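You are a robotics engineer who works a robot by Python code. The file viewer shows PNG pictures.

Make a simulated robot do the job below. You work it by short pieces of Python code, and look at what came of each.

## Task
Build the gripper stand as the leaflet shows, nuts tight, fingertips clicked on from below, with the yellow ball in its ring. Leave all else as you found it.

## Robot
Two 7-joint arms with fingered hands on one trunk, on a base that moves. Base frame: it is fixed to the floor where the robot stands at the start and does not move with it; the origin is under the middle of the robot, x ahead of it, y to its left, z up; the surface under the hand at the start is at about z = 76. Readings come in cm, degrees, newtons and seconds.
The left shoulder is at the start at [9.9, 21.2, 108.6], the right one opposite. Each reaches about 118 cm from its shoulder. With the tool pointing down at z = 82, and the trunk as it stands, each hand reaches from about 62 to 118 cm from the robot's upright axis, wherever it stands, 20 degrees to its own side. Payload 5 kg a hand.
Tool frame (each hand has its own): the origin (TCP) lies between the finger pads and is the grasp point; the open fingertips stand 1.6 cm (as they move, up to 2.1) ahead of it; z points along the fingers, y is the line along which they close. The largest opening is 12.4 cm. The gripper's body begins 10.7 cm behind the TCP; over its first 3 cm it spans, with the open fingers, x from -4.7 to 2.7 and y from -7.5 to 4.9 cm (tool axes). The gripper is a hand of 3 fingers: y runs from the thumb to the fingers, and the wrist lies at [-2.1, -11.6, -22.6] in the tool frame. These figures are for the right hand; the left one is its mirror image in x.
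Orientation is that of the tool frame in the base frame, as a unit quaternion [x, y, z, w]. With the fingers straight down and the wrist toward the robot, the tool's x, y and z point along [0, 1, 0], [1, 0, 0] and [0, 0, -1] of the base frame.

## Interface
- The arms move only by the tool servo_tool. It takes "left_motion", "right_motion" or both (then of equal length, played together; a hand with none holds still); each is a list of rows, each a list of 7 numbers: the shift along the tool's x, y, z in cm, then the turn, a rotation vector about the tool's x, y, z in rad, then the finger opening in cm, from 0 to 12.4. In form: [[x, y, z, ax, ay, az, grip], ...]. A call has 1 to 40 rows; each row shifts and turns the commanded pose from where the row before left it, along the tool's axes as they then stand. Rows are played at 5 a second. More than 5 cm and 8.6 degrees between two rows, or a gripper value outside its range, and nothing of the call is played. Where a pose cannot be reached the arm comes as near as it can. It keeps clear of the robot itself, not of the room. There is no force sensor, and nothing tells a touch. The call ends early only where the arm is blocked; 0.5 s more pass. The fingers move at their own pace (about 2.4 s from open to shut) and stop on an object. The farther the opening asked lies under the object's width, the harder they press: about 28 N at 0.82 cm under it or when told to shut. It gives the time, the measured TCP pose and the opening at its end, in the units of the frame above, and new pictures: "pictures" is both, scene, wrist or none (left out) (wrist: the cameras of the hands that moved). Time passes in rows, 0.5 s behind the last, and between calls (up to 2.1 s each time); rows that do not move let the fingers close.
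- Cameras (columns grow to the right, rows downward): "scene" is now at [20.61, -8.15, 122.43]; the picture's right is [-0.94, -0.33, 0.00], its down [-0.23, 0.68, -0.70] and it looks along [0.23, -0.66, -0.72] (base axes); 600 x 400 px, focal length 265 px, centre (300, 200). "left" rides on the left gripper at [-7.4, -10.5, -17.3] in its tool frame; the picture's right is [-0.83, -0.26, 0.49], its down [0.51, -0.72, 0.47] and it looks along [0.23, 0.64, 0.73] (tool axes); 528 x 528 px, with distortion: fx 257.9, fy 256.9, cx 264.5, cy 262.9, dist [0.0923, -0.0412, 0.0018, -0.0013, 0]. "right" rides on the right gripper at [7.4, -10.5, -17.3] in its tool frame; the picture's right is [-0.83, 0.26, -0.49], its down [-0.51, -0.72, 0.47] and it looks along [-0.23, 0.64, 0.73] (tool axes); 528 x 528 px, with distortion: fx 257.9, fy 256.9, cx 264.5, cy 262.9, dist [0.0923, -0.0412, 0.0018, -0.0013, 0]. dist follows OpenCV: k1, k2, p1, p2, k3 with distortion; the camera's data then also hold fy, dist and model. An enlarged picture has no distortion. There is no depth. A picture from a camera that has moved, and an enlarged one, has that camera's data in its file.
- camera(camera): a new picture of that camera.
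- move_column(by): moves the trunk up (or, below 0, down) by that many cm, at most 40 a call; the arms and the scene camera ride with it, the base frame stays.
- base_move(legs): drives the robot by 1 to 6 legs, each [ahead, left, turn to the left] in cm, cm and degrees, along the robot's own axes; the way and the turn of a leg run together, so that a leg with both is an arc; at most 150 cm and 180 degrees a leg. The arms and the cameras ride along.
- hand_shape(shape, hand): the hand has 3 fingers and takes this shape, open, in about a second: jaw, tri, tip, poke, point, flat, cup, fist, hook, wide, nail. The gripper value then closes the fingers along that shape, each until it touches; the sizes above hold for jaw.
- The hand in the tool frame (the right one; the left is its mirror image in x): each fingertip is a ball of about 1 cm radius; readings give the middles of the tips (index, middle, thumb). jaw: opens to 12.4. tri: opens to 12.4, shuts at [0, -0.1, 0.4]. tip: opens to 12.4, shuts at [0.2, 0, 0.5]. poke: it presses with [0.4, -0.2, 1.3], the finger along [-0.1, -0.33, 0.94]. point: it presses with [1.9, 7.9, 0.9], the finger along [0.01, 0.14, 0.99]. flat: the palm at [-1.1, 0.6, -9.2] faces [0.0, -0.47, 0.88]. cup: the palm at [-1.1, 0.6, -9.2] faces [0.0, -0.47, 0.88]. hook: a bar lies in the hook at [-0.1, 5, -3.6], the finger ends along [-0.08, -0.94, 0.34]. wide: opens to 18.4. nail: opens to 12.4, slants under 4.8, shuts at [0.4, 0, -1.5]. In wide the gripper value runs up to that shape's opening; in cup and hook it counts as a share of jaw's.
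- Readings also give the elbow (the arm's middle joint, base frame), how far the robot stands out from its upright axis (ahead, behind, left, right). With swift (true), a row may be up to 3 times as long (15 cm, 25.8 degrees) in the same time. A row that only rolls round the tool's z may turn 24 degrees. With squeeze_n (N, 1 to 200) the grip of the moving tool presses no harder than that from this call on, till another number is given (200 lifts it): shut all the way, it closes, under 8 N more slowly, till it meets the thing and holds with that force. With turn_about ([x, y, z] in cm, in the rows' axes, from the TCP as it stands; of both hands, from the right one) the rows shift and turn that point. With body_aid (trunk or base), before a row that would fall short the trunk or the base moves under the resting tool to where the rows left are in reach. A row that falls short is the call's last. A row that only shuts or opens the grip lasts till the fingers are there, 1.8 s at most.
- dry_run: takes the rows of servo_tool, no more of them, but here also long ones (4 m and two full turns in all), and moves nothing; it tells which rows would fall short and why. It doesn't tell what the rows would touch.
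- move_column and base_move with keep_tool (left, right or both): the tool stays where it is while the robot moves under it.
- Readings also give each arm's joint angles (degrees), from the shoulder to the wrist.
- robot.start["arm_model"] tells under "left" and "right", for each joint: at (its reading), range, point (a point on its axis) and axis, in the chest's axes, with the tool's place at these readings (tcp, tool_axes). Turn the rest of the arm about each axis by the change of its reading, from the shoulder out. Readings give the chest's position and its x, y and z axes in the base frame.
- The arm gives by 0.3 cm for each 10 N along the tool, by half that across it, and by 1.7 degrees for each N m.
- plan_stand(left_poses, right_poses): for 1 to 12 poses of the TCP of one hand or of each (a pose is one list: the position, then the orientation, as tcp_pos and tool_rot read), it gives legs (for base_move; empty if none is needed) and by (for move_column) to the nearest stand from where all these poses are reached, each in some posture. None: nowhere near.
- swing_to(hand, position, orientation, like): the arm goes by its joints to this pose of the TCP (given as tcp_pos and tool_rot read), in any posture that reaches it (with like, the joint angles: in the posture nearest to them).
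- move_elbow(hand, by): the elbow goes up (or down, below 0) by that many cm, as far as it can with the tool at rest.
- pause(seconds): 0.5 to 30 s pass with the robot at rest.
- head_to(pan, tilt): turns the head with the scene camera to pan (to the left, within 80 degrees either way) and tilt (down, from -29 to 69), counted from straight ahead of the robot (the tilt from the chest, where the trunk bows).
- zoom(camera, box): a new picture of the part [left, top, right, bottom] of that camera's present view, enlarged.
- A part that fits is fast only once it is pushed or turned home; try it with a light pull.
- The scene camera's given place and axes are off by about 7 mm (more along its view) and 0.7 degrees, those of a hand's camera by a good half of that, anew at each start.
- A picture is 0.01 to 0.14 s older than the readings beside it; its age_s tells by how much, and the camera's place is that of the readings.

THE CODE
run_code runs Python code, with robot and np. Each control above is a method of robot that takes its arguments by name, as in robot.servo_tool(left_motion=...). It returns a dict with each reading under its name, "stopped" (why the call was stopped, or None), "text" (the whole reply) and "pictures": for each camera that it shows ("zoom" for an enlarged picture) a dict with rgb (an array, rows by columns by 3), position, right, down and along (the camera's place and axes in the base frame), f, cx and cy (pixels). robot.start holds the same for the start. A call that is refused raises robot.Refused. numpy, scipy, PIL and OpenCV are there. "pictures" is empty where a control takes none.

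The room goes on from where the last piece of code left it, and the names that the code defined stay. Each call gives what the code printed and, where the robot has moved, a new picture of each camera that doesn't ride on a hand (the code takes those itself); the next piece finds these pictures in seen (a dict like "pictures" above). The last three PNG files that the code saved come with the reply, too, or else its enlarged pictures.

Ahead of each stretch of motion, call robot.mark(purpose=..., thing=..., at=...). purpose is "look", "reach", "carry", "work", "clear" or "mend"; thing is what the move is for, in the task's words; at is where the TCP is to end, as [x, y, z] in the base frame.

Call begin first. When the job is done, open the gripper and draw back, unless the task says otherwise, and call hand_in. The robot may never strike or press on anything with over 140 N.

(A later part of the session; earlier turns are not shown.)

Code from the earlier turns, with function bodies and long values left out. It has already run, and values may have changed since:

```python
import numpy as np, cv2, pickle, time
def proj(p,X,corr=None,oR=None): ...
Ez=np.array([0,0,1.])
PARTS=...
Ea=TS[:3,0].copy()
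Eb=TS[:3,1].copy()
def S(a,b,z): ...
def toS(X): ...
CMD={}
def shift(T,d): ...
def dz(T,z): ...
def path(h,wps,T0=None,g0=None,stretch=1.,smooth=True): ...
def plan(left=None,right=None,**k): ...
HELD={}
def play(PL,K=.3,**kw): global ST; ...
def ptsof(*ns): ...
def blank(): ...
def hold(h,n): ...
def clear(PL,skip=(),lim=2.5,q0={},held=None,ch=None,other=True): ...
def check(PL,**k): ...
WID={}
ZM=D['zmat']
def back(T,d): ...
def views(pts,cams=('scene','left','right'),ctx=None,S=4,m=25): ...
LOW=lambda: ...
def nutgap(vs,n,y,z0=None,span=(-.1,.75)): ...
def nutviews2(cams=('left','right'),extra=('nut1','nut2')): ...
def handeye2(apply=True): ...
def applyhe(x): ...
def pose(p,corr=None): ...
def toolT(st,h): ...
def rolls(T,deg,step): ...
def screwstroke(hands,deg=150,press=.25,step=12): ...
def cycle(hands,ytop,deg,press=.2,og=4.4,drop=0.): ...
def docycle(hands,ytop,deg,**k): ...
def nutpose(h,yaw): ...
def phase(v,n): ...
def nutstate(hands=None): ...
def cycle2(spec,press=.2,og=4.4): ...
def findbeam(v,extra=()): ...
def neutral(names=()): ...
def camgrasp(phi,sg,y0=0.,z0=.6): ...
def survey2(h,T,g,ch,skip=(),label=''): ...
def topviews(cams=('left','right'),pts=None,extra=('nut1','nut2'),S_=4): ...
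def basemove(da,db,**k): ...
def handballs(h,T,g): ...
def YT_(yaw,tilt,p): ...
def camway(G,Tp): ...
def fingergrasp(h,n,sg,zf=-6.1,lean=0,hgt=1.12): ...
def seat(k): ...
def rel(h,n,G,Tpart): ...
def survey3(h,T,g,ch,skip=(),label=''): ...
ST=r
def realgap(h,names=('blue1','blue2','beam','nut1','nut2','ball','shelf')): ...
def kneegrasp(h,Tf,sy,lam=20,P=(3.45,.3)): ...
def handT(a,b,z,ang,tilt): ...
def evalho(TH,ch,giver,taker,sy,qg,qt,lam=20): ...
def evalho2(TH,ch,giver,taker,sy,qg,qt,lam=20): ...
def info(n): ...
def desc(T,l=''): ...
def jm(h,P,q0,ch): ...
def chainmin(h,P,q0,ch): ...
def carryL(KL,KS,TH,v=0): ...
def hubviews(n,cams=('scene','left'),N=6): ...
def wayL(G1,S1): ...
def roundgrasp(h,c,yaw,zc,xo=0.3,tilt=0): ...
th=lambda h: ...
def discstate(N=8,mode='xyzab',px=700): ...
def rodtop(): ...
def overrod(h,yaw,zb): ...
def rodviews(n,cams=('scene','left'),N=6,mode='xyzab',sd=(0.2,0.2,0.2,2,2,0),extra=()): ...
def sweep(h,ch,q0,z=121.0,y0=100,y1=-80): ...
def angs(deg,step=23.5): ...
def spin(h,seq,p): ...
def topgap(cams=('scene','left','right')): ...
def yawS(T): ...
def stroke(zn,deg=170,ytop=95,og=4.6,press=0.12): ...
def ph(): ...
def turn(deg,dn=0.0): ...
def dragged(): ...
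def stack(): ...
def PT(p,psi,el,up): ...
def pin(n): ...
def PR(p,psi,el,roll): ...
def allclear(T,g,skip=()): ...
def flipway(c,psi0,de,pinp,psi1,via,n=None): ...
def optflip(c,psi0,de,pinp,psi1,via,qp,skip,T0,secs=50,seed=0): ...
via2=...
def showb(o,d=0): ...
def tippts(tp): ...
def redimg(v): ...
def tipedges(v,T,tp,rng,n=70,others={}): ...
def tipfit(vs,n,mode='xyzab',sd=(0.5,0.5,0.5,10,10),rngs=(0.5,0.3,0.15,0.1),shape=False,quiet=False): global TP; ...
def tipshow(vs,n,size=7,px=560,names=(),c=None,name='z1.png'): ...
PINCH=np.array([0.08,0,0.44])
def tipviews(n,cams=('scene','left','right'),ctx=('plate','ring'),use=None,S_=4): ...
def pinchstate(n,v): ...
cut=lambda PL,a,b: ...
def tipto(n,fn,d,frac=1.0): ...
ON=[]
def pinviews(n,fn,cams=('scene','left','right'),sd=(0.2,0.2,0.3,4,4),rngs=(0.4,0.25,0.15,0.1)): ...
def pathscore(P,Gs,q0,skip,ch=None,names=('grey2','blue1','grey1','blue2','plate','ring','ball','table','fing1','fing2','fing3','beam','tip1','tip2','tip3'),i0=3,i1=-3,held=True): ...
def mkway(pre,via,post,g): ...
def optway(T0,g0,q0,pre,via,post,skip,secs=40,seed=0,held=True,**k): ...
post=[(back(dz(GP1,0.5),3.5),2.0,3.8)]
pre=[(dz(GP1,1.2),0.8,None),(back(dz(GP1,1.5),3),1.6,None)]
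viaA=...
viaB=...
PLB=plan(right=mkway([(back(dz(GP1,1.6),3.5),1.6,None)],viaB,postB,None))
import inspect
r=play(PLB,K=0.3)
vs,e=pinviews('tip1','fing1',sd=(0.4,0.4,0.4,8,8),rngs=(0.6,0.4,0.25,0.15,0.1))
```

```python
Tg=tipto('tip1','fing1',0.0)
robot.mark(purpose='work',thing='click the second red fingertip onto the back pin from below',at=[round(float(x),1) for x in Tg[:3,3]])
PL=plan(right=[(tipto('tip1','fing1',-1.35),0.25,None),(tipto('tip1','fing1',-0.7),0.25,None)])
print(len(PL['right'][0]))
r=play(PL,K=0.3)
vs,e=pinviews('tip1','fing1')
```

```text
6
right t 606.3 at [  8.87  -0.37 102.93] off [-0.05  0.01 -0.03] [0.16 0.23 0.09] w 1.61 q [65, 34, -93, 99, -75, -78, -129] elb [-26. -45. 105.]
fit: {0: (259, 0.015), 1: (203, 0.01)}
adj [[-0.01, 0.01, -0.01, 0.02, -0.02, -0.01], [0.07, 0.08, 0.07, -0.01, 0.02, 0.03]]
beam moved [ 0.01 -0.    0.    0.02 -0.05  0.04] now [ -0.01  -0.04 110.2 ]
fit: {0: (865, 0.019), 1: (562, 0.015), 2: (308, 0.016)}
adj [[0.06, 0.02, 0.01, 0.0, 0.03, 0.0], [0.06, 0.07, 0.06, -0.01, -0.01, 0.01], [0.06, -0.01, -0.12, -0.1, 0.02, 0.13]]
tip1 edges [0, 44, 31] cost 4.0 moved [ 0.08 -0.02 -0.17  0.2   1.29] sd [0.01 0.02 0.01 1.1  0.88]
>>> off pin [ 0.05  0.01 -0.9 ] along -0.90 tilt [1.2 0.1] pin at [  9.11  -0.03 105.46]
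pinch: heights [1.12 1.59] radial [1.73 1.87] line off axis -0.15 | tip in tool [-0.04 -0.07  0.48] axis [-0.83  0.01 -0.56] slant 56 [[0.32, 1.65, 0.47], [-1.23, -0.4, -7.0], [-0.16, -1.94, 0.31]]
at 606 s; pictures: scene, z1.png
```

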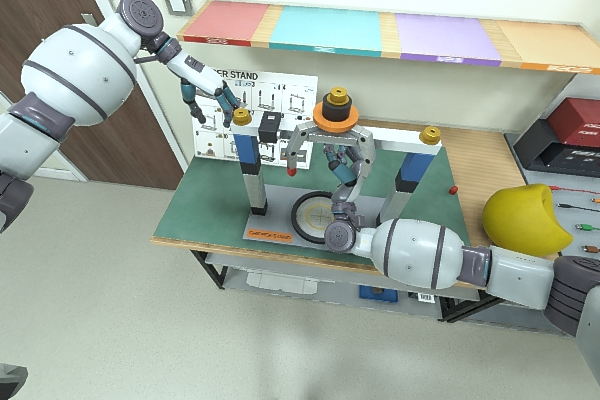

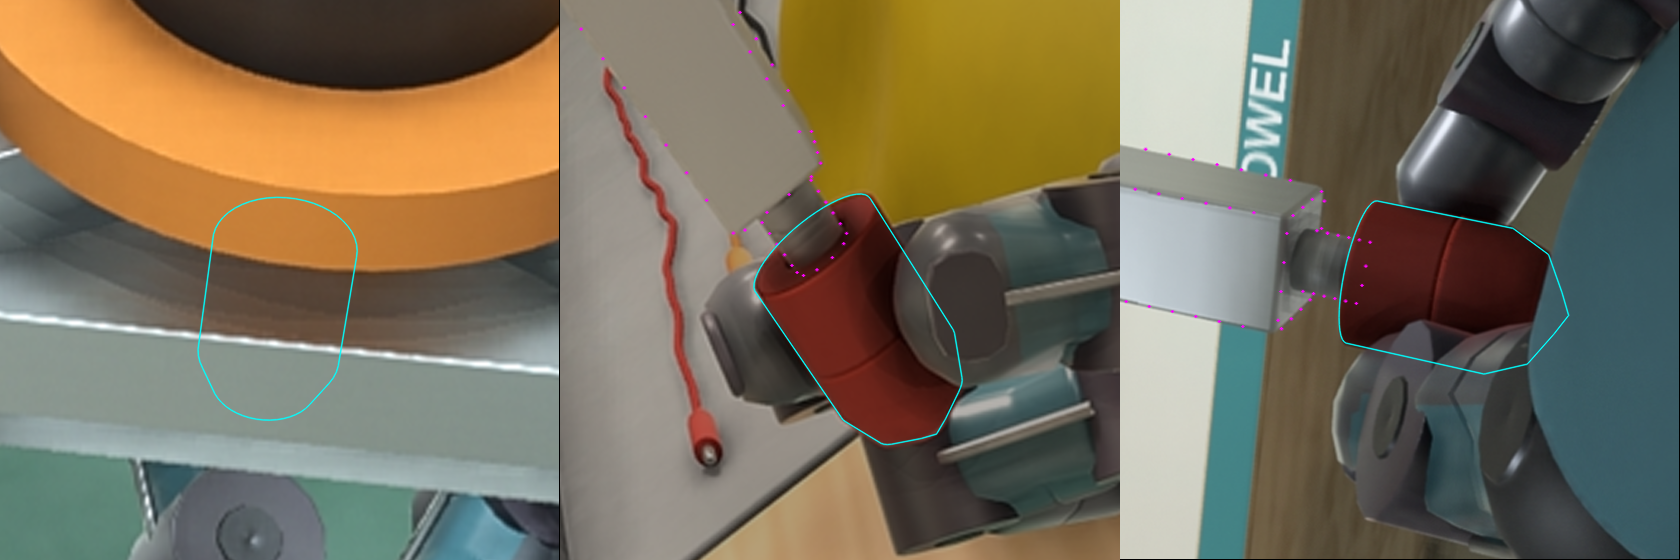

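```python
hold('right','tip1')
PL=plan(right=[(tipto('tip1','fing1',-0.8),0.05,None),(tipto('tip1','fing1',0.15),0.2,None)])
print(len(PL['right'][0]))
r=play(PL,K=0.0,squeeze_n=200)
vs,e=pinviews('tip1','fing1')
```

```text
10
right t 608.7 at [  8.82  -0.26 103.79] off [-0.01  0.12 -0.21] [ 0.05 -0.23  0.14] w 1.51 q [65, 35, -93, 101, -74, -78, -130] elb [-26. -45. 105.]
fit: {0: (264, 0.015), 1: (204, 0.01)}
adj [[-0.0, 0.01, -0.01, 0.01, -0.02, -0.01], [0.07, 0.08, 0.06, -0.0, 0.01, 0.03]]
beam moved [-0.16  0.    0.02  0.02 -1.09  0.03] now [ -0.18  -0.04 110.22]
fit: {0: (864, 0.018), 1: (549, 0.015), 2: (299, 0.017)}
adj [[0.08, 0.01, 0.02, -0.0, 0.05, 0.01], [0.05, 0.05, 0.04, -0.01, -0.02, 0.02], [0.09, -0.08, -0.21, -0.03, 0.01, 0.15]]
tip1 edges [0, 32, 21] cost 6.5 moved [ 0.05 -0.18 -0.45 -4.06  4.16] sd [0.02 0.03 0.02 1.58 0.96]
>>> off pin [ 0.05 -0.08 -0.5 ] along -0.50 tilt [ 2.5 -4.5] pin at [  9.06  -0.01 105.65]
pinch: heights [0.88 1.38] radial [1.41 1.8 ] line off axis 0.02 | tip in tool [-0.24  0.07  0.23] axis [-0.82  0.1  -0.57] slant 55 [[0.33, 1.42, 0.57], [-1.33, -0.14, -7.08], [-0.45, -1.72, 0.24]]
at 609 s; pictures: scene, z1.png
```

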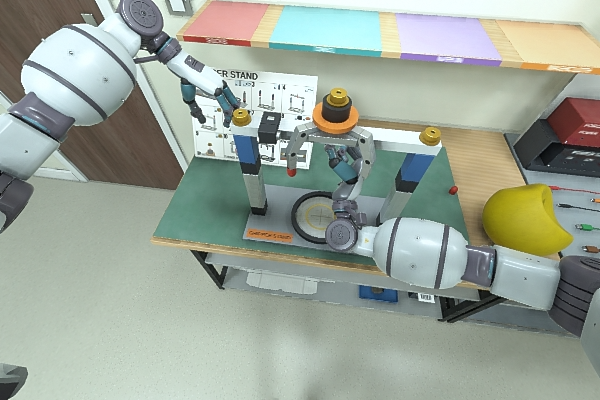

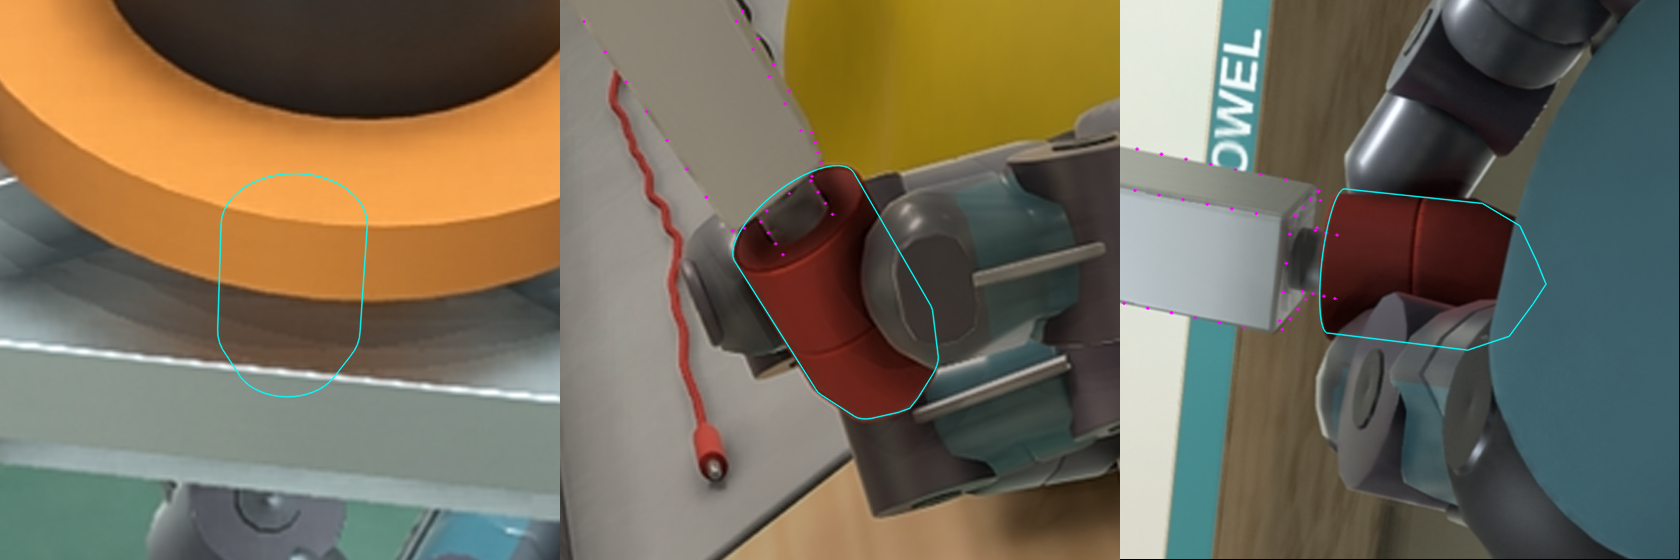

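```python
hold('right','tip1')
Tn=tipto('tip1','fing1',0.4,0.7)
print(toS(CMD['right'][:3,3]),toS(Tn[:3,3]))
PL=plan(right=[(Tn,0.18,None,1.2)])
print(len(PL['right'][0]))
r=play(PL,K=0.0)
vs,e=pinviews('tip1','fing1')
```

```text
[  8.83  -0.38 104.  ] [  8.74  -0.24 104.89]
8
right t 610.4 at [  8.72  -0.12 104.65] off [-0.02  0.12 -0.25] [-0.35 -0.33  0.04] w 1.5 q [65, 34, -92, 102, -72, -78, -130] elb [-26. -45. 105.]
fit: {0: (246, 0.015), 1: (203, 0.01)}
adj [[-0.01, 0.02, -0.0, 0.01, -0.01, -0.02], [0.14, 0.01, 0.06, -0.04, -0.01, -0.02]]
beam moved [-0.39  0.    0.04 -0.04 -0.75 -0.02] now [ -0.57  -0.03 110.26]
fit: {0: (851, 0.02), 1: (511, 0.015), 2: (285, 0.015)}
adj [[0.04, 0.02, 0.04, -0.01, 0.03, 0.01], [0.11, -0.04, 0.02, -0.05, -0.06, -0.03], [0.01, 0.01, -0.05, -0.01, -0.05, 0.15]]
tip1 edges [0, 30, 19] cost 4.1 moved [-0.23  0.11 -0.14  0.97 -1.96] sd [0.02 0.02 0.02 1.83 1.13]
>>> off pin [ 0.04 -0.01  0.07] along 0.07 tilt [-2.5 -0.3] pin at [  8.81   0.02 105.84]
pinch: heights [0.81 0.85] radial [1.6  1.63] line off axis -0.03 | tip in tool [-0.21 -0.07  0.13] axis [-0.82  0.06 -0.57] slant 55 [[0.32, 1.49, 0.56], [-1.33, -0.14, -7.08], [0.22, -1.72, 0.31]]
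at 610 s; pictures: scene, z1.png
```

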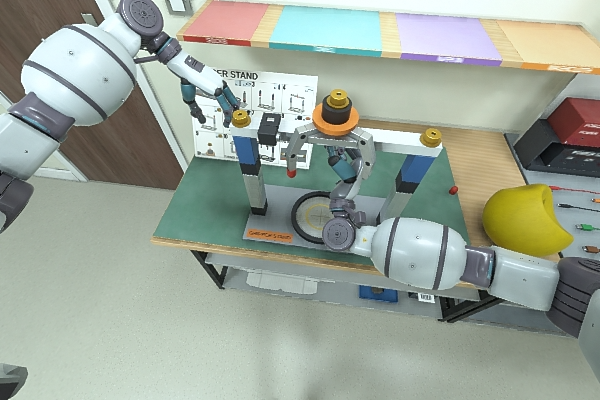

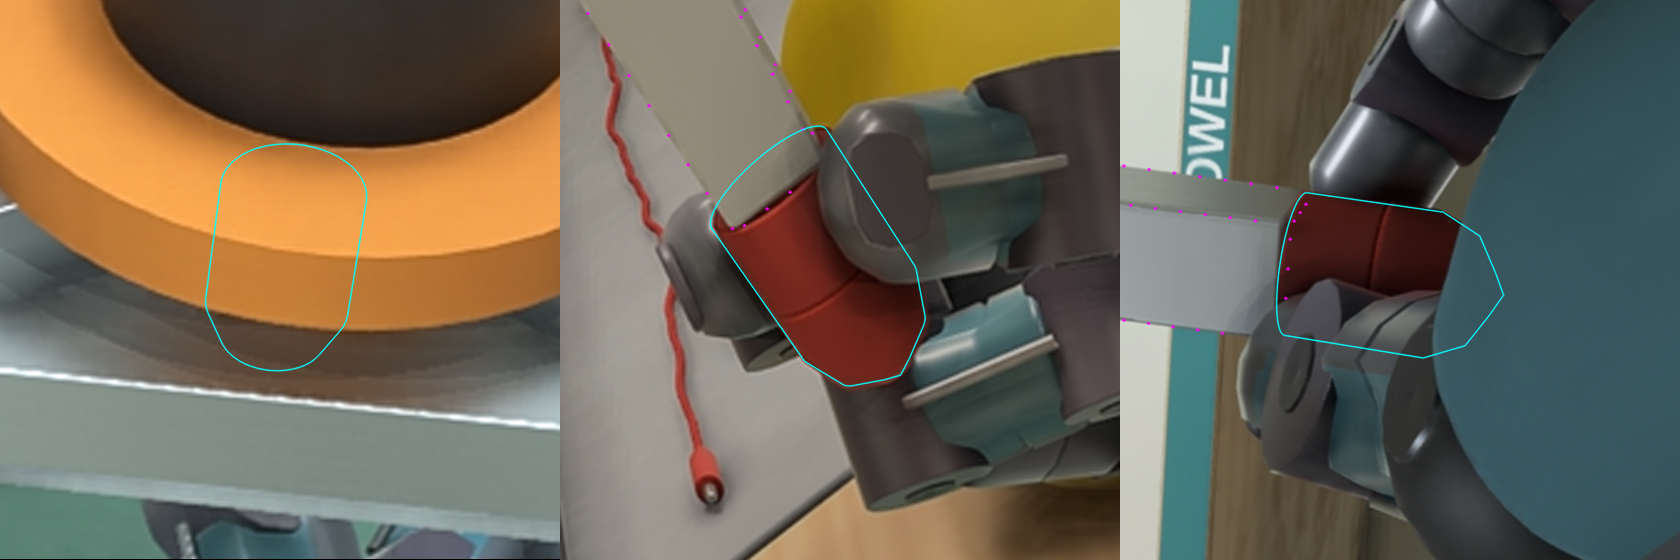

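```python
Tpress=CMD['right'].copy()
Tp=shift(Tpress,0.32*Ea-0.03*Eb-1.1*Ez)
robot.mark(purpose='work',thing='light pull on the second red fingertip',at=[round(float(x),1) for x in Tp[:3,3]])
PL=plan(right=[(Tp,0.25,None)])
r=play(PL,K=0.0)
vs,e=pinviews('tip1','fing1')
```

```text
right t 612.0 at [  9.11  -0.13 103.93] off [0.05 0.14 0.13] [-0.21 -0.36  0.  ] w 1.54 q [65, 34, -91, 101, -72, -78, -129] elb [-26. -45. 105.]
fit: {0: (245, 0.015), 1: (205, 0.011)}
adj [[-0.0, 0.02, -0.0, 0.02, -0.01, -0.01], [0.04, 0.22, -0.01, -0.06, 0.02, 0.05]]
beam moved [ 0.62 -0.01 -0.04  0.02  1.84 -0.1 ] now [  0.05  -0.04 110.22]
fit: {0: (852, 0.017), 1: (556, 0.02), 2: (282, 0.017)}
adj [[0.01, 0.02, 0.01, 0.01, -0.0, -0.0], [0.05, 0.21, 0.0, -0.08, -0.05, -0.04], [0.13, -0.07, -0.05, -0.09, 0.01, 0.1]]
tip1 edges [0, 36, 20] cost 5.0 moved [-0.23  0.08  0.55  0.95 -3.59] sd [0.01 0.02 0.02 1.32 0.91]
>>> off pin [0.07 0.   0.04] along 0.04 tilt [-1.4 -0. ] pin at [  9.15  -0.05 105.47]
pinch: heights [1.02 1.01] radial [1.57 1.69] line off axis -0.09 | tip in tool [ 0.   -0.09  0.22] axis [-0.81  0.04 -0.59] slant 54 [[0.35, 1.46, 0.49], [-1.33, -0.14, -7.08], [0.39, -1.78, 0.26]]
at 612 s; pictures: scene, z1.png
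```

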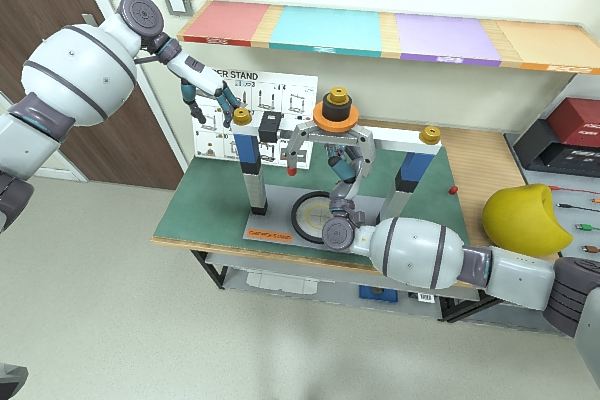

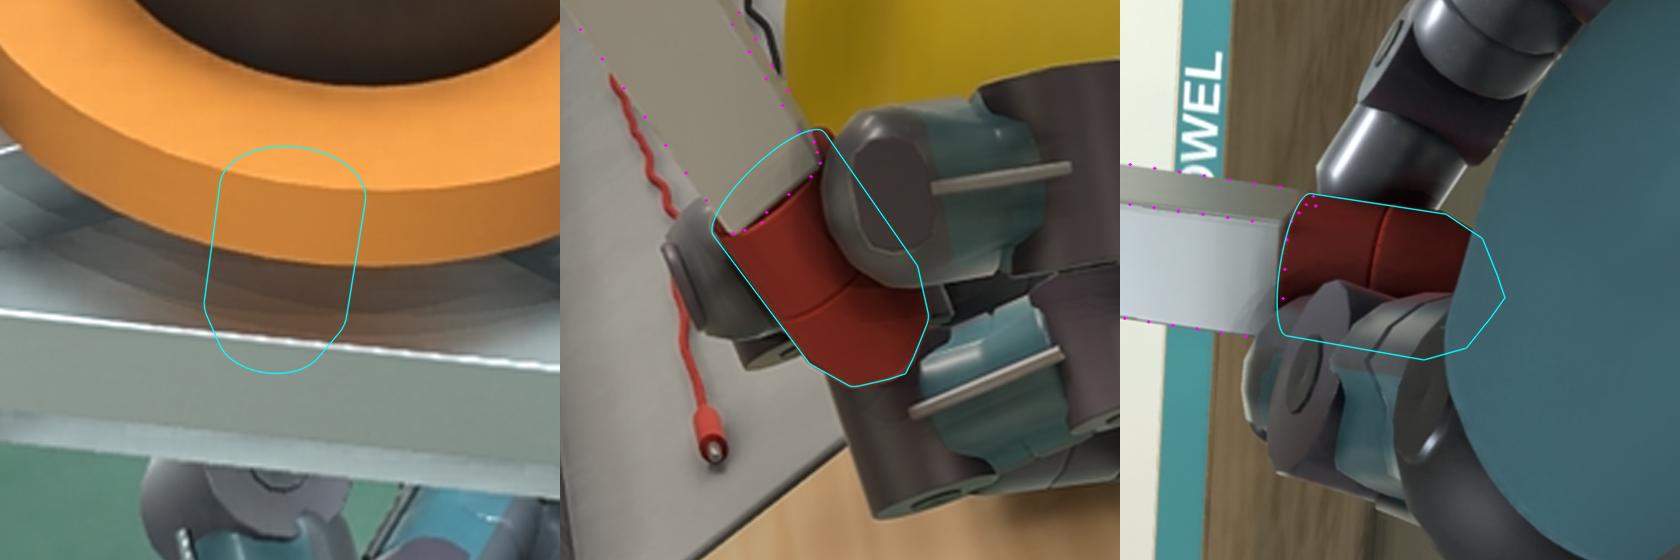

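```python
print(type(ST), list(ST.keys())[:20] if isinstance(ST,dict) else ST)
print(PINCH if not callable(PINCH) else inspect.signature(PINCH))
print(via2); print(viaA); print(viaB)
def unPR(T):
    from scipy.optimize import least_squares
    z=T[:3,2]; psi=np.degrees(np.arctan2(z@Eb,z@Ea)); el=np.degrees(np.arcsin(z[2]))
    best=min((np.abs(PR(T[:3,3],psi,el,ro)[:3,:3]-T[:3,:3]).sum(),ro) for ro in np.arange(-270,90,0.5))
    return np.round(list(toS(T[:3,3]))+[psi,el,best[1]],1)
print(unPR(CMD['right']))
print([ (unPR(x[0]),x[1:]) for x in pre]); print([ (unPR(x[0]),x[1:]) for x in post])
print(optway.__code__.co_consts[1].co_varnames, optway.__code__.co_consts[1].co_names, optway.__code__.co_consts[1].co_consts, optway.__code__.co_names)
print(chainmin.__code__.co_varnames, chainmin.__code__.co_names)
print(toS(PARTS['tip3']['T'][:3,3]) if isinstance(PARTS['tip3'],dict) and 'T' in PARTS['tip3'] else type(PARTS['tip3']))
vs3=tipviews('tip3',cams=('scene',))
tipshow(vs3,'tip3')
```

```text
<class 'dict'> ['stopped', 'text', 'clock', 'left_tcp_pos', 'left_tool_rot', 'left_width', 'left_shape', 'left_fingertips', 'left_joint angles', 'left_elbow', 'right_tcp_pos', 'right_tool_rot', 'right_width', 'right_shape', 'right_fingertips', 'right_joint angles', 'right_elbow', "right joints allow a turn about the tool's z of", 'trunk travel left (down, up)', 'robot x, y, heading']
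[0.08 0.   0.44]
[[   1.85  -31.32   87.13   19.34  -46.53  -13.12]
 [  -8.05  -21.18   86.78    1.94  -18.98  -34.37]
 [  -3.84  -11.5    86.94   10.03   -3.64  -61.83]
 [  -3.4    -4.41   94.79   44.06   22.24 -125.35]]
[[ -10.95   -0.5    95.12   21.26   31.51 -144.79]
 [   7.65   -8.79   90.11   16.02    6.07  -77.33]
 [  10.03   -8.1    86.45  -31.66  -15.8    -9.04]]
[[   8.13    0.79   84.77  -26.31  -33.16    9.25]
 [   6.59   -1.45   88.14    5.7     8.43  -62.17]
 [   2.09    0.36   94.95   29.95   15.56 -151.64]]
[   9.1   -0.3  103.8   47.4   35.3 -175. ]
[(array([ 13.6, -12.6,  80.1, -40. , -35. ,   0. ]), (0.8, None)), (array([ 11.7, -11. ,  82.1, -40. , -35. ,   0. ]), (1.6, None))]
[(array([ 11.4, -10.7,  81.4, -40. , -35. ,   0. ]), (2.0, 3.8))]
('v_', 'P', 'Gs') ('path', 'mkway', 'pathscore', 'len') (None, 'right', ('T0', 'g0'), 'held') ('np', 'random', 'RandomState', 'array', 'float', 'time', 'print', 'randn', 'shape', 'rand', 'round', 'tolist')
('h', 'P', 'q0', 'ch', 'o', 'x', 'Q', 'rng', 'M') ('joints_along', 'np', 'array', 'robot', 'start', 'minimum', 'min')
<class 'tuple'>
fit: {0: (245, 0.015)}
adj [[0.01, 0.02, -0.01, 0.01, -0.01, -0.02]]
at 612 s; pictures: z1.png
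```

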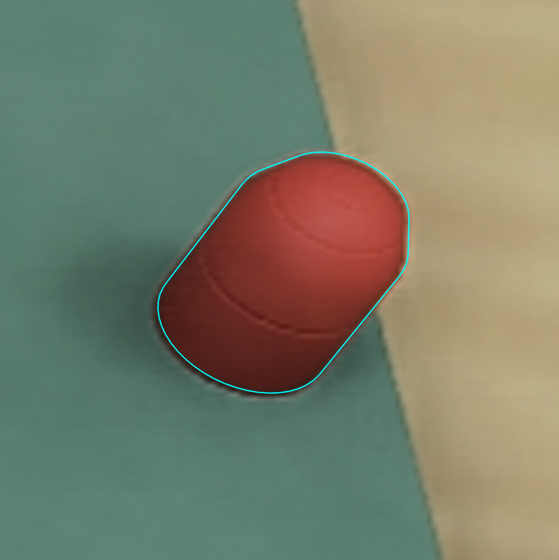

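```python
print([type(x) for x in PARTS['tip3']], [getattr(x,'shape',None) for x in PARTS['tip3']])
T3=[x for x in PARTS['tip3'] if isinstance(x,np.ndarray) and x.shape==(4,4)][0]
print(toS(T3[:3,3]), T3[:3,2])
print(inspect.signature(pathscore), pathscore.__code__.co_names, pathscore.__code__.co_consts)
print(pin('fing2'), [toS(pin(f)[:3,3]) if getattr(pin(f),'shape',None)==(4,4) else toS(pin(f)) for f in ('fing1','fing2','fing3')])
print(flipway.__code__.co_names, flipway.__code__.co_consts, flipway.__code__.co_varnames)
c3=T3[:3,3].copy(); c3[2]=ZM+1.35
def pickpose(c,psi,el):
    T=PR(c,psi,el,0); T[:3,3]=c-T[:3,:3]@PINCH; return T
for psi in (-60,-50,-40,-30,-15,0,15):
    for el in (-35,-42):
        print(psi,el,allclear(pickpose(c3,psi,el),3.6,skip=('tip3',)))
blank()
```

```text
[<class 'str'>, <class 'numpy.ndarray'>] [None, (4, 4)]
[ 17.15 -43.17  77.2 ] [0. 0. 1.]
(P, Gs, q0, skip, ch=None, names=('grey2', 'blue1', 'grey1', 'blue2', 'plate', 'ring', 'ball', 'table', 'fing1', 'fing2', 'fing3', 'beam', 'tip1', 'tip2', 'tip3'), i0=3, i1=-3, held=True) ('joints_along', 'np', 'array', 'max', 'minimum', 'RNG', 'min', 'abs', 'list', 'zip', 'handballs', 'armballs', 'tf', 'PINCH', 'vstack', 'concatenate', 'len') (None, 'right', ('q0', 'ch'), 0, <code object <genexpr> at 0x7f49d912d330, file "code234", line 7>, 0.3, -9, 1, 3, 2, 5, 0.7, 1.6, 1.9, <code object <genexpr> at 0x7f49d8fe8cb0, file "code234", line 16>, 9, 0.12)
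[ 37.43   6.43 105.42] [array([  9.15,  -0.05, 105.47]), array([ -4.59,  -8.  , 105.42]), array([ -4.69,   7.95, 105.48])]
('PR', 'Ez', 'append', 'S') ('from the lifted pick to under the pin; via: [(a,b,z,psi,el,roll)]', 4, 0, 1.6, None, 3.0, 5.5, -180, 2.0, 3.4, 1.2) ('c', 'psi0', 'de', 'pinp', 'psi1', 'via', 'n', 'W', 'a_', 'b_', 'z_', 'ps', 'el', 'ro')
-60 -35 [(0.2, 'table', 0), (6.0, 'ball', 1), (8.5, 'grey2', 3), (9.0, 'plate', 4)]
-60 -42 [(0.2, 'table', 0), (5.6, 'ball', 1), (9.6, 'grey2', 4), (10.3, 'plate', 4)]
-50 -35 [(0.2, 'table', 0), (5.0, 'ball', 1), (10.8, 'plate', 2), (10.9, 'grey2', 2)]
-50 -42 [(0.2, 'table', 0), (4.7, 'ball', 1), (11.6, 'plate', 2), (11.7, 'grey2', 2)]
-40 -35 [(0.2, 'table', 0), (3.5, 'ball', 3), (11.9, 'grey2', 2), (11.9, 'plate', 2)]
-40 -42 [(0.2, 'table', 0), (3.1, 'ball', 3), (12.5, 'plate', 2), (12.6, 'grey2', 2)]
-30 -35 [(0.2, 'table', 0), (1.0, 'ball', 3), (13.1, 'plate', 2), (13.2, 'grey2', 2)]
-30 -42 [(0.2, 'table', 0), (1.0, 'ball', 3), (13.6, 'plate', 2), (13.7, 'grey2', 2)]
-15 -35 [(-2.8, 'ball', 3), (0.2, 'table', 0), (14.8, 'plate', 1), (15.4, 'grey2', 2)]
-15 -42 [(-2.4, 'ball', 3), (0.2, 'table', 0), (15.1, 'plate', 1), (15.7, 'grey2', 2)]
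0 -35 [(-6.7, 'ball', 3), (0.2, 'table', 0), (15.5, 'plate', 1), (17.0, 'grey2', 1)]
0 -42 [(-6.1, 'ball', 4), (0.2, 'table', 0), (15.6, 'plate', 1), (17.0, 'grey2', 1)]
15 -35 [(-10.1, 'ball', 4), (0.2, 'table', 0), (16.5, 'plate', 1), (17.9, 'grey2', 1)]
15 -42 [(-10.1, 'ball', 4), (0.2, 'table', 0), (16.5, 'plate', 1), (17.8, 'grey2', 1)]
at 612 s; pictures: none, as the robot has not moved
```

```python
p2=pin('fing2').copy()
def placepose(p,psi,el,d=0.0):
    T=PR(p,psi,el,-180); T[:3,3]=p+(d-1.35)*Ez-T[:3,:3]@PINCH; return T
_H=dict(HELD); HELD.clear()
for psi in (0,15,30,40,50,60):
    for el in (35,40):
        print(psi,el,allclear(placepose(p2,psi,el),0,skip=('tip3','fing2'))[:3], allclear(placepose(p2,psi,el),4.2,skip=('tip3',))[:2])
HELD.update(_H)
blank()
```

```text
0 35 [(4.8, 'grey2', 1), (5.7, 'beam', 0), (5.7, 'blue1', 1)] [(1.4, 'fing2', 0), (4.7, 'grey2', 0)]
0 40 [(4.6, 'grey2', 1), (5.5, 'blue1', 1), (5.7, 'beam', 0)] [(1.4, 'fing2', 0), (4.6, 'grey2', 1)]
15 35 [(3.6, 'grey2', 1), (4.3, 'blue1', 1), (5.6, 'beam', 0)] [(1.3, 'fing2', 0), (3.6, 'grey2', 1)]
15 40 [(3.3, 'grey2', 1), (4.1, 'blue1', 1), (5.6, 'beam', 0)] [(1.3, 'fing2', 0), (3.3, 'grey2', 1)]
30 35 [(2.9, 'grey2', 1), (3.1, 'blue1', 1), (5.5, 'beam', 0)] [(1.4, 'fing2', 0), (2.8, 'grey2', 1)]
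30 40 [(2.9, 'grey2', 1), (3.1, 'blue1', 1), (5.5, 'beam', 0)] [(1.4, 'fing2', 0), (2.6, 'grey2', 1)]
40 35 [(2.6, 'blue1', 1), (2.7, 'grey2', 1), (5.5, 'beam', 0)] [(1.4, 'fing2', 0), (2.4, 'blue1', 1)]
40 40 [(2.6, 'grey2', 1), (2.7, 'blue1', 1), (5.5, 'beam', 0)] [(1.4, 'fing2', 0), (2.2, 'grey2', 1)]
50 35 [(2.3, 'blue1', 1), (2.3, 'grey2', 1), (5.4, 'beam', 0)] [(1.5, 'fing2', 0), (1.9, 'blue1', 1)]
50 40 [(2.3, 'grey2', 1), (2.4, 'blue1', 1), (5.4, 'beam', 0)] [(1.5, 'fing2', 0), (1.9, 'grey2', 1)]
60 35 [(1.7, 'blue1', 1), (1.7, 'grey2', 1), (5.4, 'beam', 0)] [(1.3, 'blue1', 1), (1.3, 'grey2', 1)]
60 40 [(1.8, 'blue1', 1), (1.8, 'grey2', 1), (5.4, 'beam', 0)] [(1.4, 'blue1', 1), (1.5, 'grey2', 1)]
at 612 s; pictures: none, as the robot has not moved
```

```python
T0=CMD['right'].copy(); q0=np.array(ST['right_joint angles'])
Tn=shift(T0,0.3*Ez)
preA=[(Tn,0.15,None),(dz(Tn,0.01),0.01,1.6),(dz(Tn,0.0),0.01,2.6),(dz(Tn,-0.01),0.01,3.6),(dz(Tn,-0.02),0.01,4.2),(dz(Tn,-2.0),1.0,4.2),(back(dz(Tn,-3.0),2.5),2.0,4.2)]
print([unPR(x[0]) for x in preA[-2:]])
Tpick=pickpose(c3,-50,-40)
postA=[(dz(back(Tpick,3.2),0.5),2.0,3.8)]
viaC=np.array([[0,-3,95,42,20,-130],[-4,-10,88,12,-4,-65],[-8,-21,87,0,-19,-34],[3,-32,87,-20,-40,-10]],float)
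_H=dict(HELD); HELD.clear()
out=optway(T0,4.2,q0,preA[-2:],viaC,postA,('tip3',),secs=60,seed=1,held=False)
HELD.update(_H)
print(type(out), out if not isinstance(out,tuple) else [type(x) for x in out])
blank()
```

```text
[array([   9.1,   -0.3,  102.1,   47.4,   35.3, -175. ]), array([   7.7,   -1.8,   99.6,   47.4,   35.3, -175. ])]
start 6.0 joints 19 clear 1.2
184 score 16.7 joints 22 clear 2.4 rows 41 [ 31.  44. -27.  99.   5. -44. -14.]
[[-6.0, -2.0, 100.0, 41.0, 9.0, -150.0], [-2.0, -3.0, 89.0, 16.0, -8.0, -93.0], [-9.0, -20.0, 86.0, 6.0, -9.0, -52.0], [-4.0, -35.0, 83.0, -16.0, -41.0, -52.0]]
<class 'tuple'> [<class 'numpy.ndarray'>, <class 'numpy.ndarray'>]
at 612 s; pictures: none, as the robot has not moved
```

```python
viaC2,qC=out
_H=dict(HELD); HELD.clear()
PLC=plan(right=mkway(preA[-2:],viaC2,postA,None)) 
PLC={'right':path('right',mkway(preA[-2:],viaC2,postA,None),T0=T0,g0=4.2)}
clear(PLC,skip=('tip3',),lim=4)
# return
Tl=dz(Tpick,1.0)
preD=[(dz(Tpick,3.0),1.6,None)]
for psi1 in (25,40):
    postD=[(placepose(p2,psi1,40,-3.6),2.0,None),(placepose(p2,psi1,40,-1.8),1.2,None)]
    viaD=np.array([[3,-32,87,-15,-42,-13],[-8,-21,87,2,-19,-34],[-7,-10,88,10,-4,-65],[-7,-9,95,psi1,22,-130]],float)
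    o=optway(Tl,0.0,qC,preD,viaD,postD,('tip3',),secs=45,seed=2,held=True)
    globals()['outD%d'%psi1]=o
HELD.update(_H)
blank()
```

```text
right 41 rows; q [31, 44, -27, 99, 5, -44, -14] elb [-45. -53.  99.] min margin 11@9 err 0.0 
    near: {'plate/arm': (2.4, 3, 5), 'ring/arm': (3.0, 2, 5), 'fing1': (1.4, 0, 0), 'fing2/arm': (6.2, 0, 5), 'grey2/arm': (6.0, 0, 5), 'blue1/arm': (6.8, 0, 5), 'tip1': (0.9, 0, 0), 'table/arm': (4.1, 3, 5), 'plate': (3.1, 21, 1), 'grey2': (3.2, 21, 0), 'fing2': (3.5, 6, 1), 'ring': (2.9, 18, 1), 'table': (2.7, 40, 0)}
start 7.4 joints 16 clear 1.3
127 score 17.8 joints 23 clear 2.6 rows 44 [  37.   33.  -71.  109.  -92.  -92. -147.]
[[1.0, -32.0, 86.0, -17.0, -39.0, -57.0], [-7.0, -21.0, 87.0, -3.0, -3.0, -39.0], [-6.0, -13.0, 86.0, 12.0, -6.0, -75.0], [-7.0, -10.0, 97.0, 42.0, 38.0, -139.0]]
start 6.6 joints 19 clear 1.2
139 score 17.9 joints 23 clear 2.7 rows 40 [  38.   39.  -73.  111.  -93.  -81. -136.]
[[1.0, -32.0, 85.0, -15.0, -38.0, -41.0], [-7.0, -21.0, 87.0, 3.0, -9.0, -44.0], [-6.0, -10.0, 86.0, 9.0, -4.0, -52.0], [-12.0, -9.0, 92.0, 36.0, 25.0, -138.0]]
at 612 s; pictures: none, as the robot has not moved
```

```python
Tn=shift(CMD['right'],0.45*Ez)
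Tb=back(dz(Tn,-3.0),2.5)
robot.mark(purpose='clear',thing='second red fingertip, now on its pin',at=[round(float(x),1) for x in Tb[:3,3]])
P=[shift(CMD['right'],0.25*Ez),Tn,Tn,dz(Tn,-0.05),dz(Tn,-0.1),dz(Tn,-0.2)]
G=[0,0,1.6,2.6,3.6,4.2]
P2,G2=path('right',[(dz(Tn,-2.0),1.0,4.2),(Tb,2.0,4.2)],T0=P[-1],g0=4.2)
PL={'right':(P+list(P2),G+list(G2))}
HELD.pop('right'); ON.append('tip1'); WID['right']=4.2
r=play(PL,K=0.2)
vs,e=pinviews('tip1','fing1')
```

```text
right t 615.8 at [ 7.5  -1.86 99.7 ] off [-0.18 -0.08 -0.1 ] [-0.35 -0.33  0.04] w 3.99 q [62, 34, -93, 98, -75, -79, -125] elb [-27. -45. 104.]
fit: {0: (271, 0.016), 1: (205, 0.011)}
adj [[-0.0, 0.01, -0.01, 0.02, -0.01, -0.01], [-0.02, 0.01, 0.03, 0.01, 0.05, 0.1]]
beam moved [ 0.02 -0.   -0.    0.01 -0.04  0.1 ] now [  0.07  -0.04 110.22]
fit: {0: (873, 0.019), 1: (558, 0.016), 2: (312, 0.016)}
adj [[0.04, 0.01, 0.02, 0.01, 0.03, 0.01], [-0.03, -0.01, -0.01, -0.0, 0.03, 0.09], [0.0, -0.13, 0.02, -0.11, 0.06, 0.18]]
tip1 edges [0, 54, 68] cost 3.3 moved [-0.03 -0.02  0.01 -0.19  0.33] sd [0.01 0.01 0.01 0.87 0.77]
>>> off pin [ 0.05 -0.02  0.05] along 0.05 tilt [-1.  -0.3] pin at [  9.16  -0.04 105.47]
pinch: heights [5.53 5.41] radial [3.63 3.63] line off axis -1.96 | tip in tool [ 2.14 -0.22  4.41] axis [-0.81  0.04 -0.59] slant 54 [[0.06, 3.01, 0.48], [-1.27, -0.35, -5.65], [-0.05, -3.1, 0.39]]
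at 616 s; pictures: scene, z1.png
```

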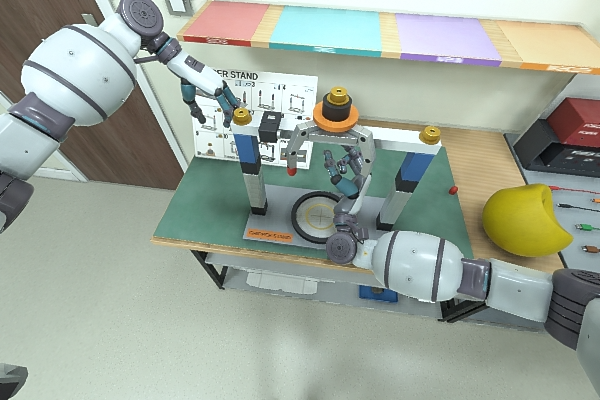

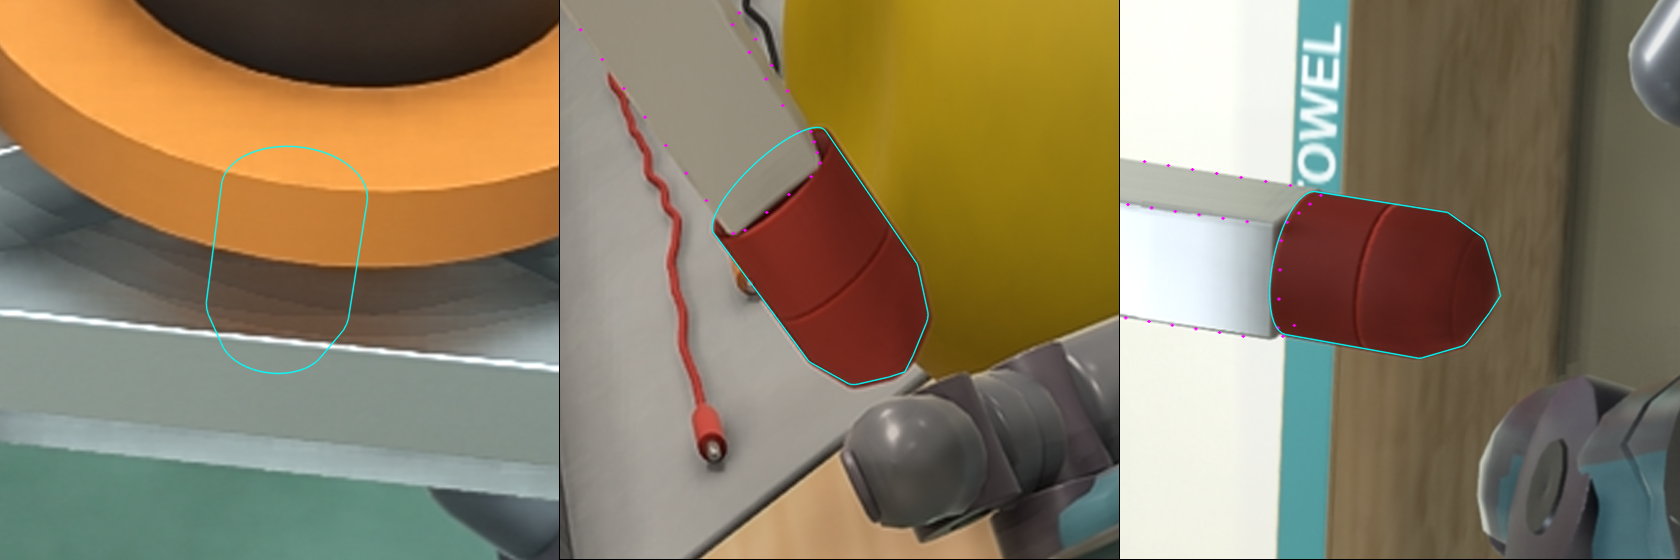

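```python
q0=np.array(ST['right_joint angles'])
PLC=plan(right=mkway([],viaC2,postA,None))
print(check(PLC))
vv=views(np.array([p2+d for d in (np.array([0,0,3]),np.array([0,0,-5]),3*Ea,-3*Ea,3*Eb,-3*Eb)]),cams=('scene','left'))
print(type(vv), type(vv[0]), list(vv[0].keys()) if isinstance(vv[0],dict) else '')
from PIL import Image
ims=[Image.fromarray(np.asarray(v['rgb']).astype(np.uint8)).resize((600,600)) for v in vv]
Wd=Image.new('RGB',(1200,600)); [Wd.paste(im,(600*i,0)) for i,im in enumerate(ims)]; Wd.save('z1.png')
print([proj(v,p2[None]) for v in vv], [v['rgb'].shape for v in vv])
```

```text
38 rows; every row is in reach
right 38 rows; q [31, 44, -27, 99, 5, -44, -14] elb [-45. -53.  99.] min margin 11@6 err 0.0 
    near: {'plate/arm': (2.8, 0, 5), 'ring/arm': (3.6, 0, 5), 'table/arm': (3.7, 0, 5), 'tip3': (2.1, 37, 0)}
None
<class 'list'> <class 'dict'> ['position', 'right', 'down', 'along', 'rgb', 'f', 'cx', 'cy', 'cam', 'hide', 'st']
[array([[299.79, 210.65]]), array([[263.9 ,  66.01]])] [(447, 600, 3), (528, 528, 3)]
at 616 s; pictures: scene, z1.png
```

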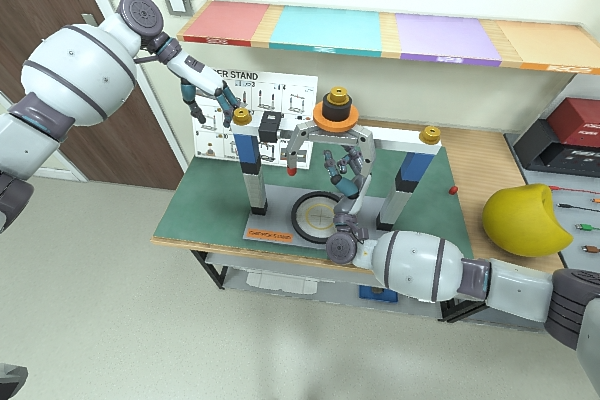

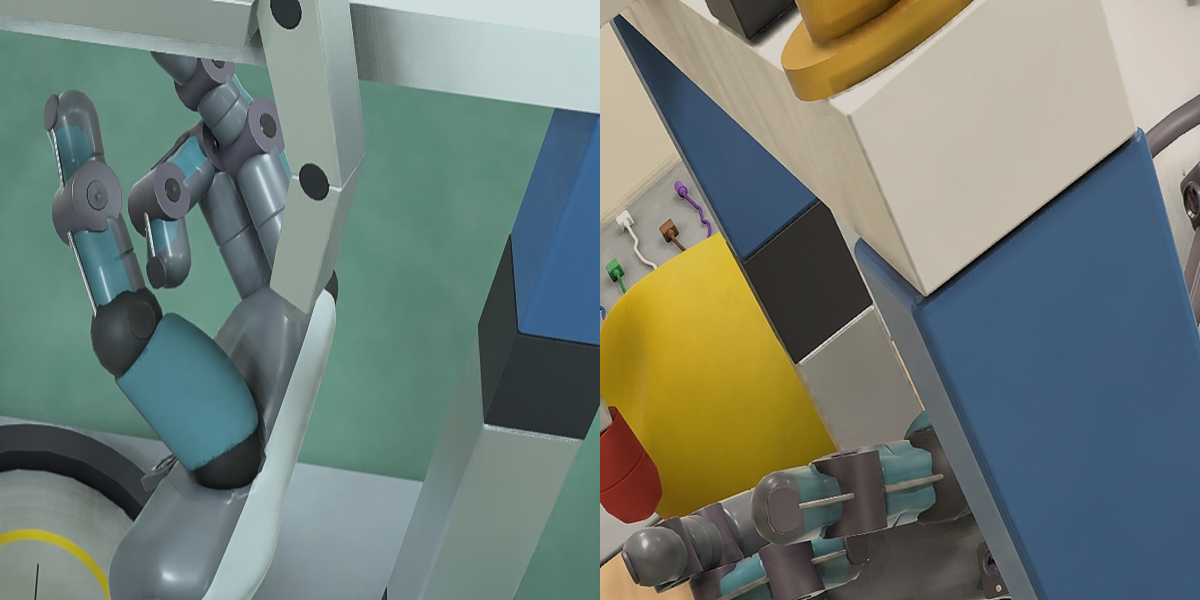

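```python
camL=np.array([-7.4,-10.5,-17.3]); alL=np.array([0.23,0.64,0.73])
print(unPR(CMD['left']), toS(CMD['left'][:3,3]+CMD['left'][:3,:3]@camL))
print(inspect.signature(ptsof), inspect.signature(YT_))
occ=np.vstack([ptsof(n) if not isinstance(ptsof(n),tuple) else ptsof(n)[0] for n in ('fing3','blue2','beam','tip2')])
print(occ.shape, toS(occ.mean(0)))
def rayclear(c,p):
    d=p-c; L=np.linalg.norm(d); d=d/L; t=np.clip((occ-c)@d,0,L-3)
    return np.linalg.norm(occ-c-t[:,None]*d,axis=1).min()
for a_ in (-6,-12,-18):
  for b_ in (24,32):
    for yaw in (-85,-65):
        T=YT_(yaw,0,S(a_,b_,99)); c=T[:3,3]+T[:3,:3]@camL; al=T[:3,:3]@alL
        d=(p2-c)/np.linalg.norm(p2-c)
        print(a_,b_,yaw,np.round(toS(c),1),'ray',round(min(rayclear(c,p2),rayclear(c,p2-3*Ez)),1),'angle',round(np.degrees(np.arccos(d@al/np.linalg.norm(al)))),'dist',round(np.linalg.norm(p2-c)))
blank()
```

```text
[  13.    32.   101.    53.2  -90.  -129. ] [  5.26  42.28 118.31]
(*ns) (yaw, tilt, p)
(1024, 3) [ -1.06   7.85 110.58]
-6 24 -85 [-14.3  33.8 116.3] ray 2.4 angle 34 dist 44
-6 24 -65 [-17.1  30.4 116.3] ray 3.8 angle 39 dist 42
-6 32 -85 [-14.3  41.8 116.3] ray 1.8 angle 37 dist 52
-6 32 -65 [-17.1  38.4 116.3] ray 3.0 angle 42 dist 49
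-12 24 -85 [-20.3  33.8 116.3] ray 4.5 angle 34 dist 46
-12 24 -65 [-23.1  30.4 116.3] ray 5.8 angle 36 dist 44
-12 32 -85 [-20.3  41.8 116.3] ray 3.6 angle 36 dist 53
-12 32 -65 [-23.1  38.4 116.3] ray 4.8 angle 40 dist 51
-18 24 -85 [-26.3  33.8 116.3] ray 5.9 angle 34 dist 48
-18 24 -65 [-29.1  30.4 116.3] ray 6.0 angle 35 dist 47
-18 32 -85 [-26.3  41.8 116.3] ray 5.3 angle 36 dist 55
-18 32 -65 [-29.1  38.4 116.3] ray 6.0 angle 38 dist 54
at 616 s; pictures: none, as the robot has not moved
```

```python
TL=YT_(-82,0,S(-13,29,100))
PL=plan(right=mkway([],viaC2,postA,None),left=[(YT_(-86,0,S(0,33,101)),1.2,None),(TL,1.2,None)])
print(len(PL['right'][0]),len(PL['left'][0]))
check(PL); blank()
```

```text
38 38
38 rows; every row is in reach
left 38 rows; q [42, 76, -32, 125, 102, -65, -46] elb [-48.  67. 122.] min margin 19@24 err 0.0 
    near: {}
right 38 rows; q [31, 44, -27, 99, 5, -44, -14] elb [-45. -53.  99.] min margin 11@6 err 0.0 
    near: {'plate/arm': (2.8, 0, 5), 'ring/arm': (3.6, 0, 5), 'table/arm': (3.7, 0, 5), 'tip3': (2.1, 37, 0)}
at 616 s; pictures: scene
```

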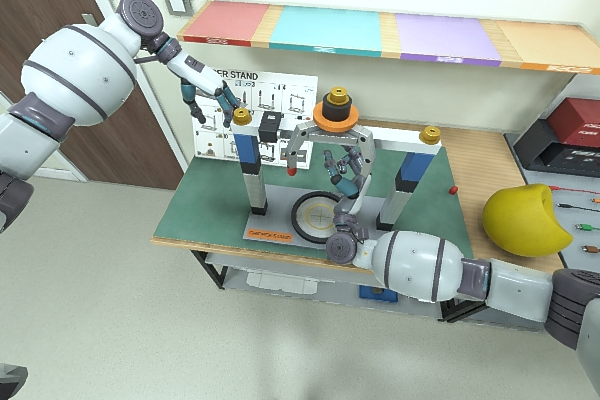

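```python
robot.mark(purpose='reach',thing='third red fingertip',at=[round(float(x),1) for x in Tpick[:3,3]])
r=play(PL,K=0.3)
vs=tipviews('tip3',cams=('scene','right'))
tipfit(vs,'tip3',mode='xy')
tipshow(vs,'tip3')
print(toS(PARTS['tip3'][1][:3,3]))
```

```text
left t 623.9 at [-12.99  29.01 100.05] off [0.01 0.01 0.05] [ 0.13 -0.09 -0.33] w 4.99 q [42, 76, -31, 124, 102, -66, -46] elb [-48.  67. 122.]
right t 623.9 at [ 15.6  -41.02  81.38] off [ 0.21  0.05 -0.07] [0.11 0.09 0.21] w 3.78 q [32, 44, -28, 99, 6, -43, -14] elb [-44. -53.  99.]
fit: {0: (373, 0.017), 1: (25, 0.006)}
adj [[-0.0, 0.01, 0.04, 0.01, 0.01, 0.02], [-0.0, -0.02, 0.04, -0.01, -0.01, -0.0]]
tip3 edges [0, 60] cost 1.2 moved [-0.12  0.1 ] sd [0.03 0.02]
[ 17.  -43.1  77.2]
at 624 s; pictures: scene, z1.png
```

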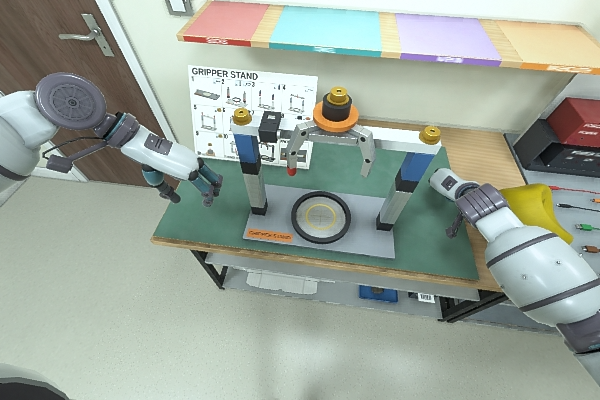

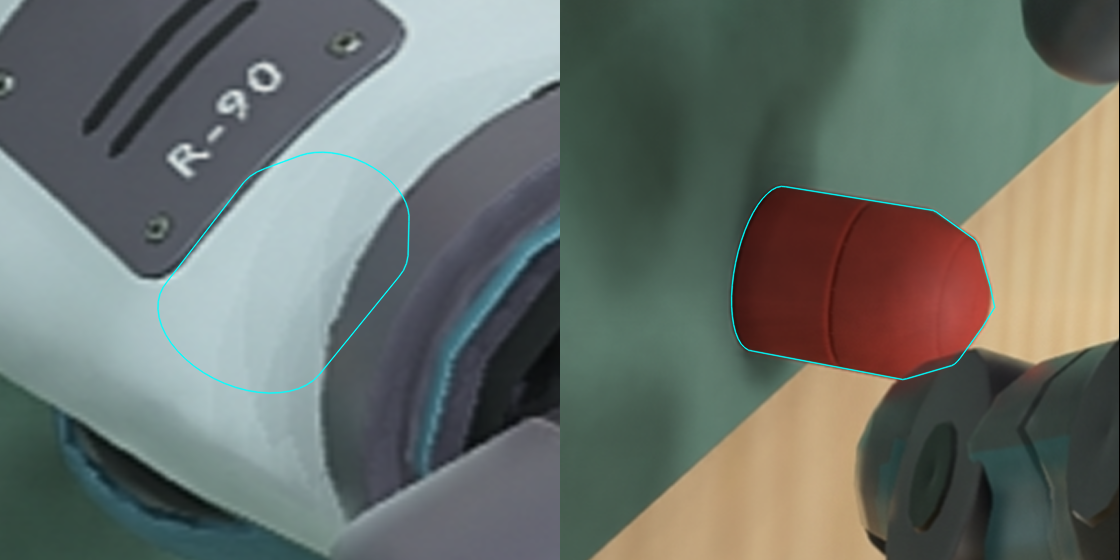

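```python
c3=PARTS['tip3'][1][:3,3].copy(); c3[2]=ZM+1.4
Tpick=pickpose(c3,-50,-40)
PL=plan(right=[(dz(back(Tpick,1.0),0.1),1.2,3.6),(Tpick,0.5,3.5)])
r=play(PL,K=0.4)
vs=tipviews('tip3',cams=('right',))
tipfit(vs,'tip3',mode='xy')
tipshow(vs,'tip3')
pinchstate('tip3',vs[-1])
```

```text
right t 625.5 at [ 16.97 -42.81  78.84] off [ 0.15  0.07 -0.11] [-0.01 -0.14  0.3 ] w 3.54 q [33, 44, -28, 93, 6, -39, -15] elb [-43. -53.  99.]
fit: {0: (25, 0.014)}
adj [[0.04, -0.02, 0.15, -0.02, -0.03, 0.0]]
tip3 edges [52] cost 3.5 moved [ 0.55 -0.36] sd [0.04 0.03]
pinch: heights [1.47 1.6 ] radial [2.64 3.18] line off axis -0.49 | tip in tool [-0.14  0.16  0.95] axis [-0.77  0.   -0.64] slant 50 [[0.11, 2.76, 0.55], [-1.27, -0.35, -5.65], [0.04, -2.97, 0.41]]
at 626 s; pictures: scene, z1.png
```

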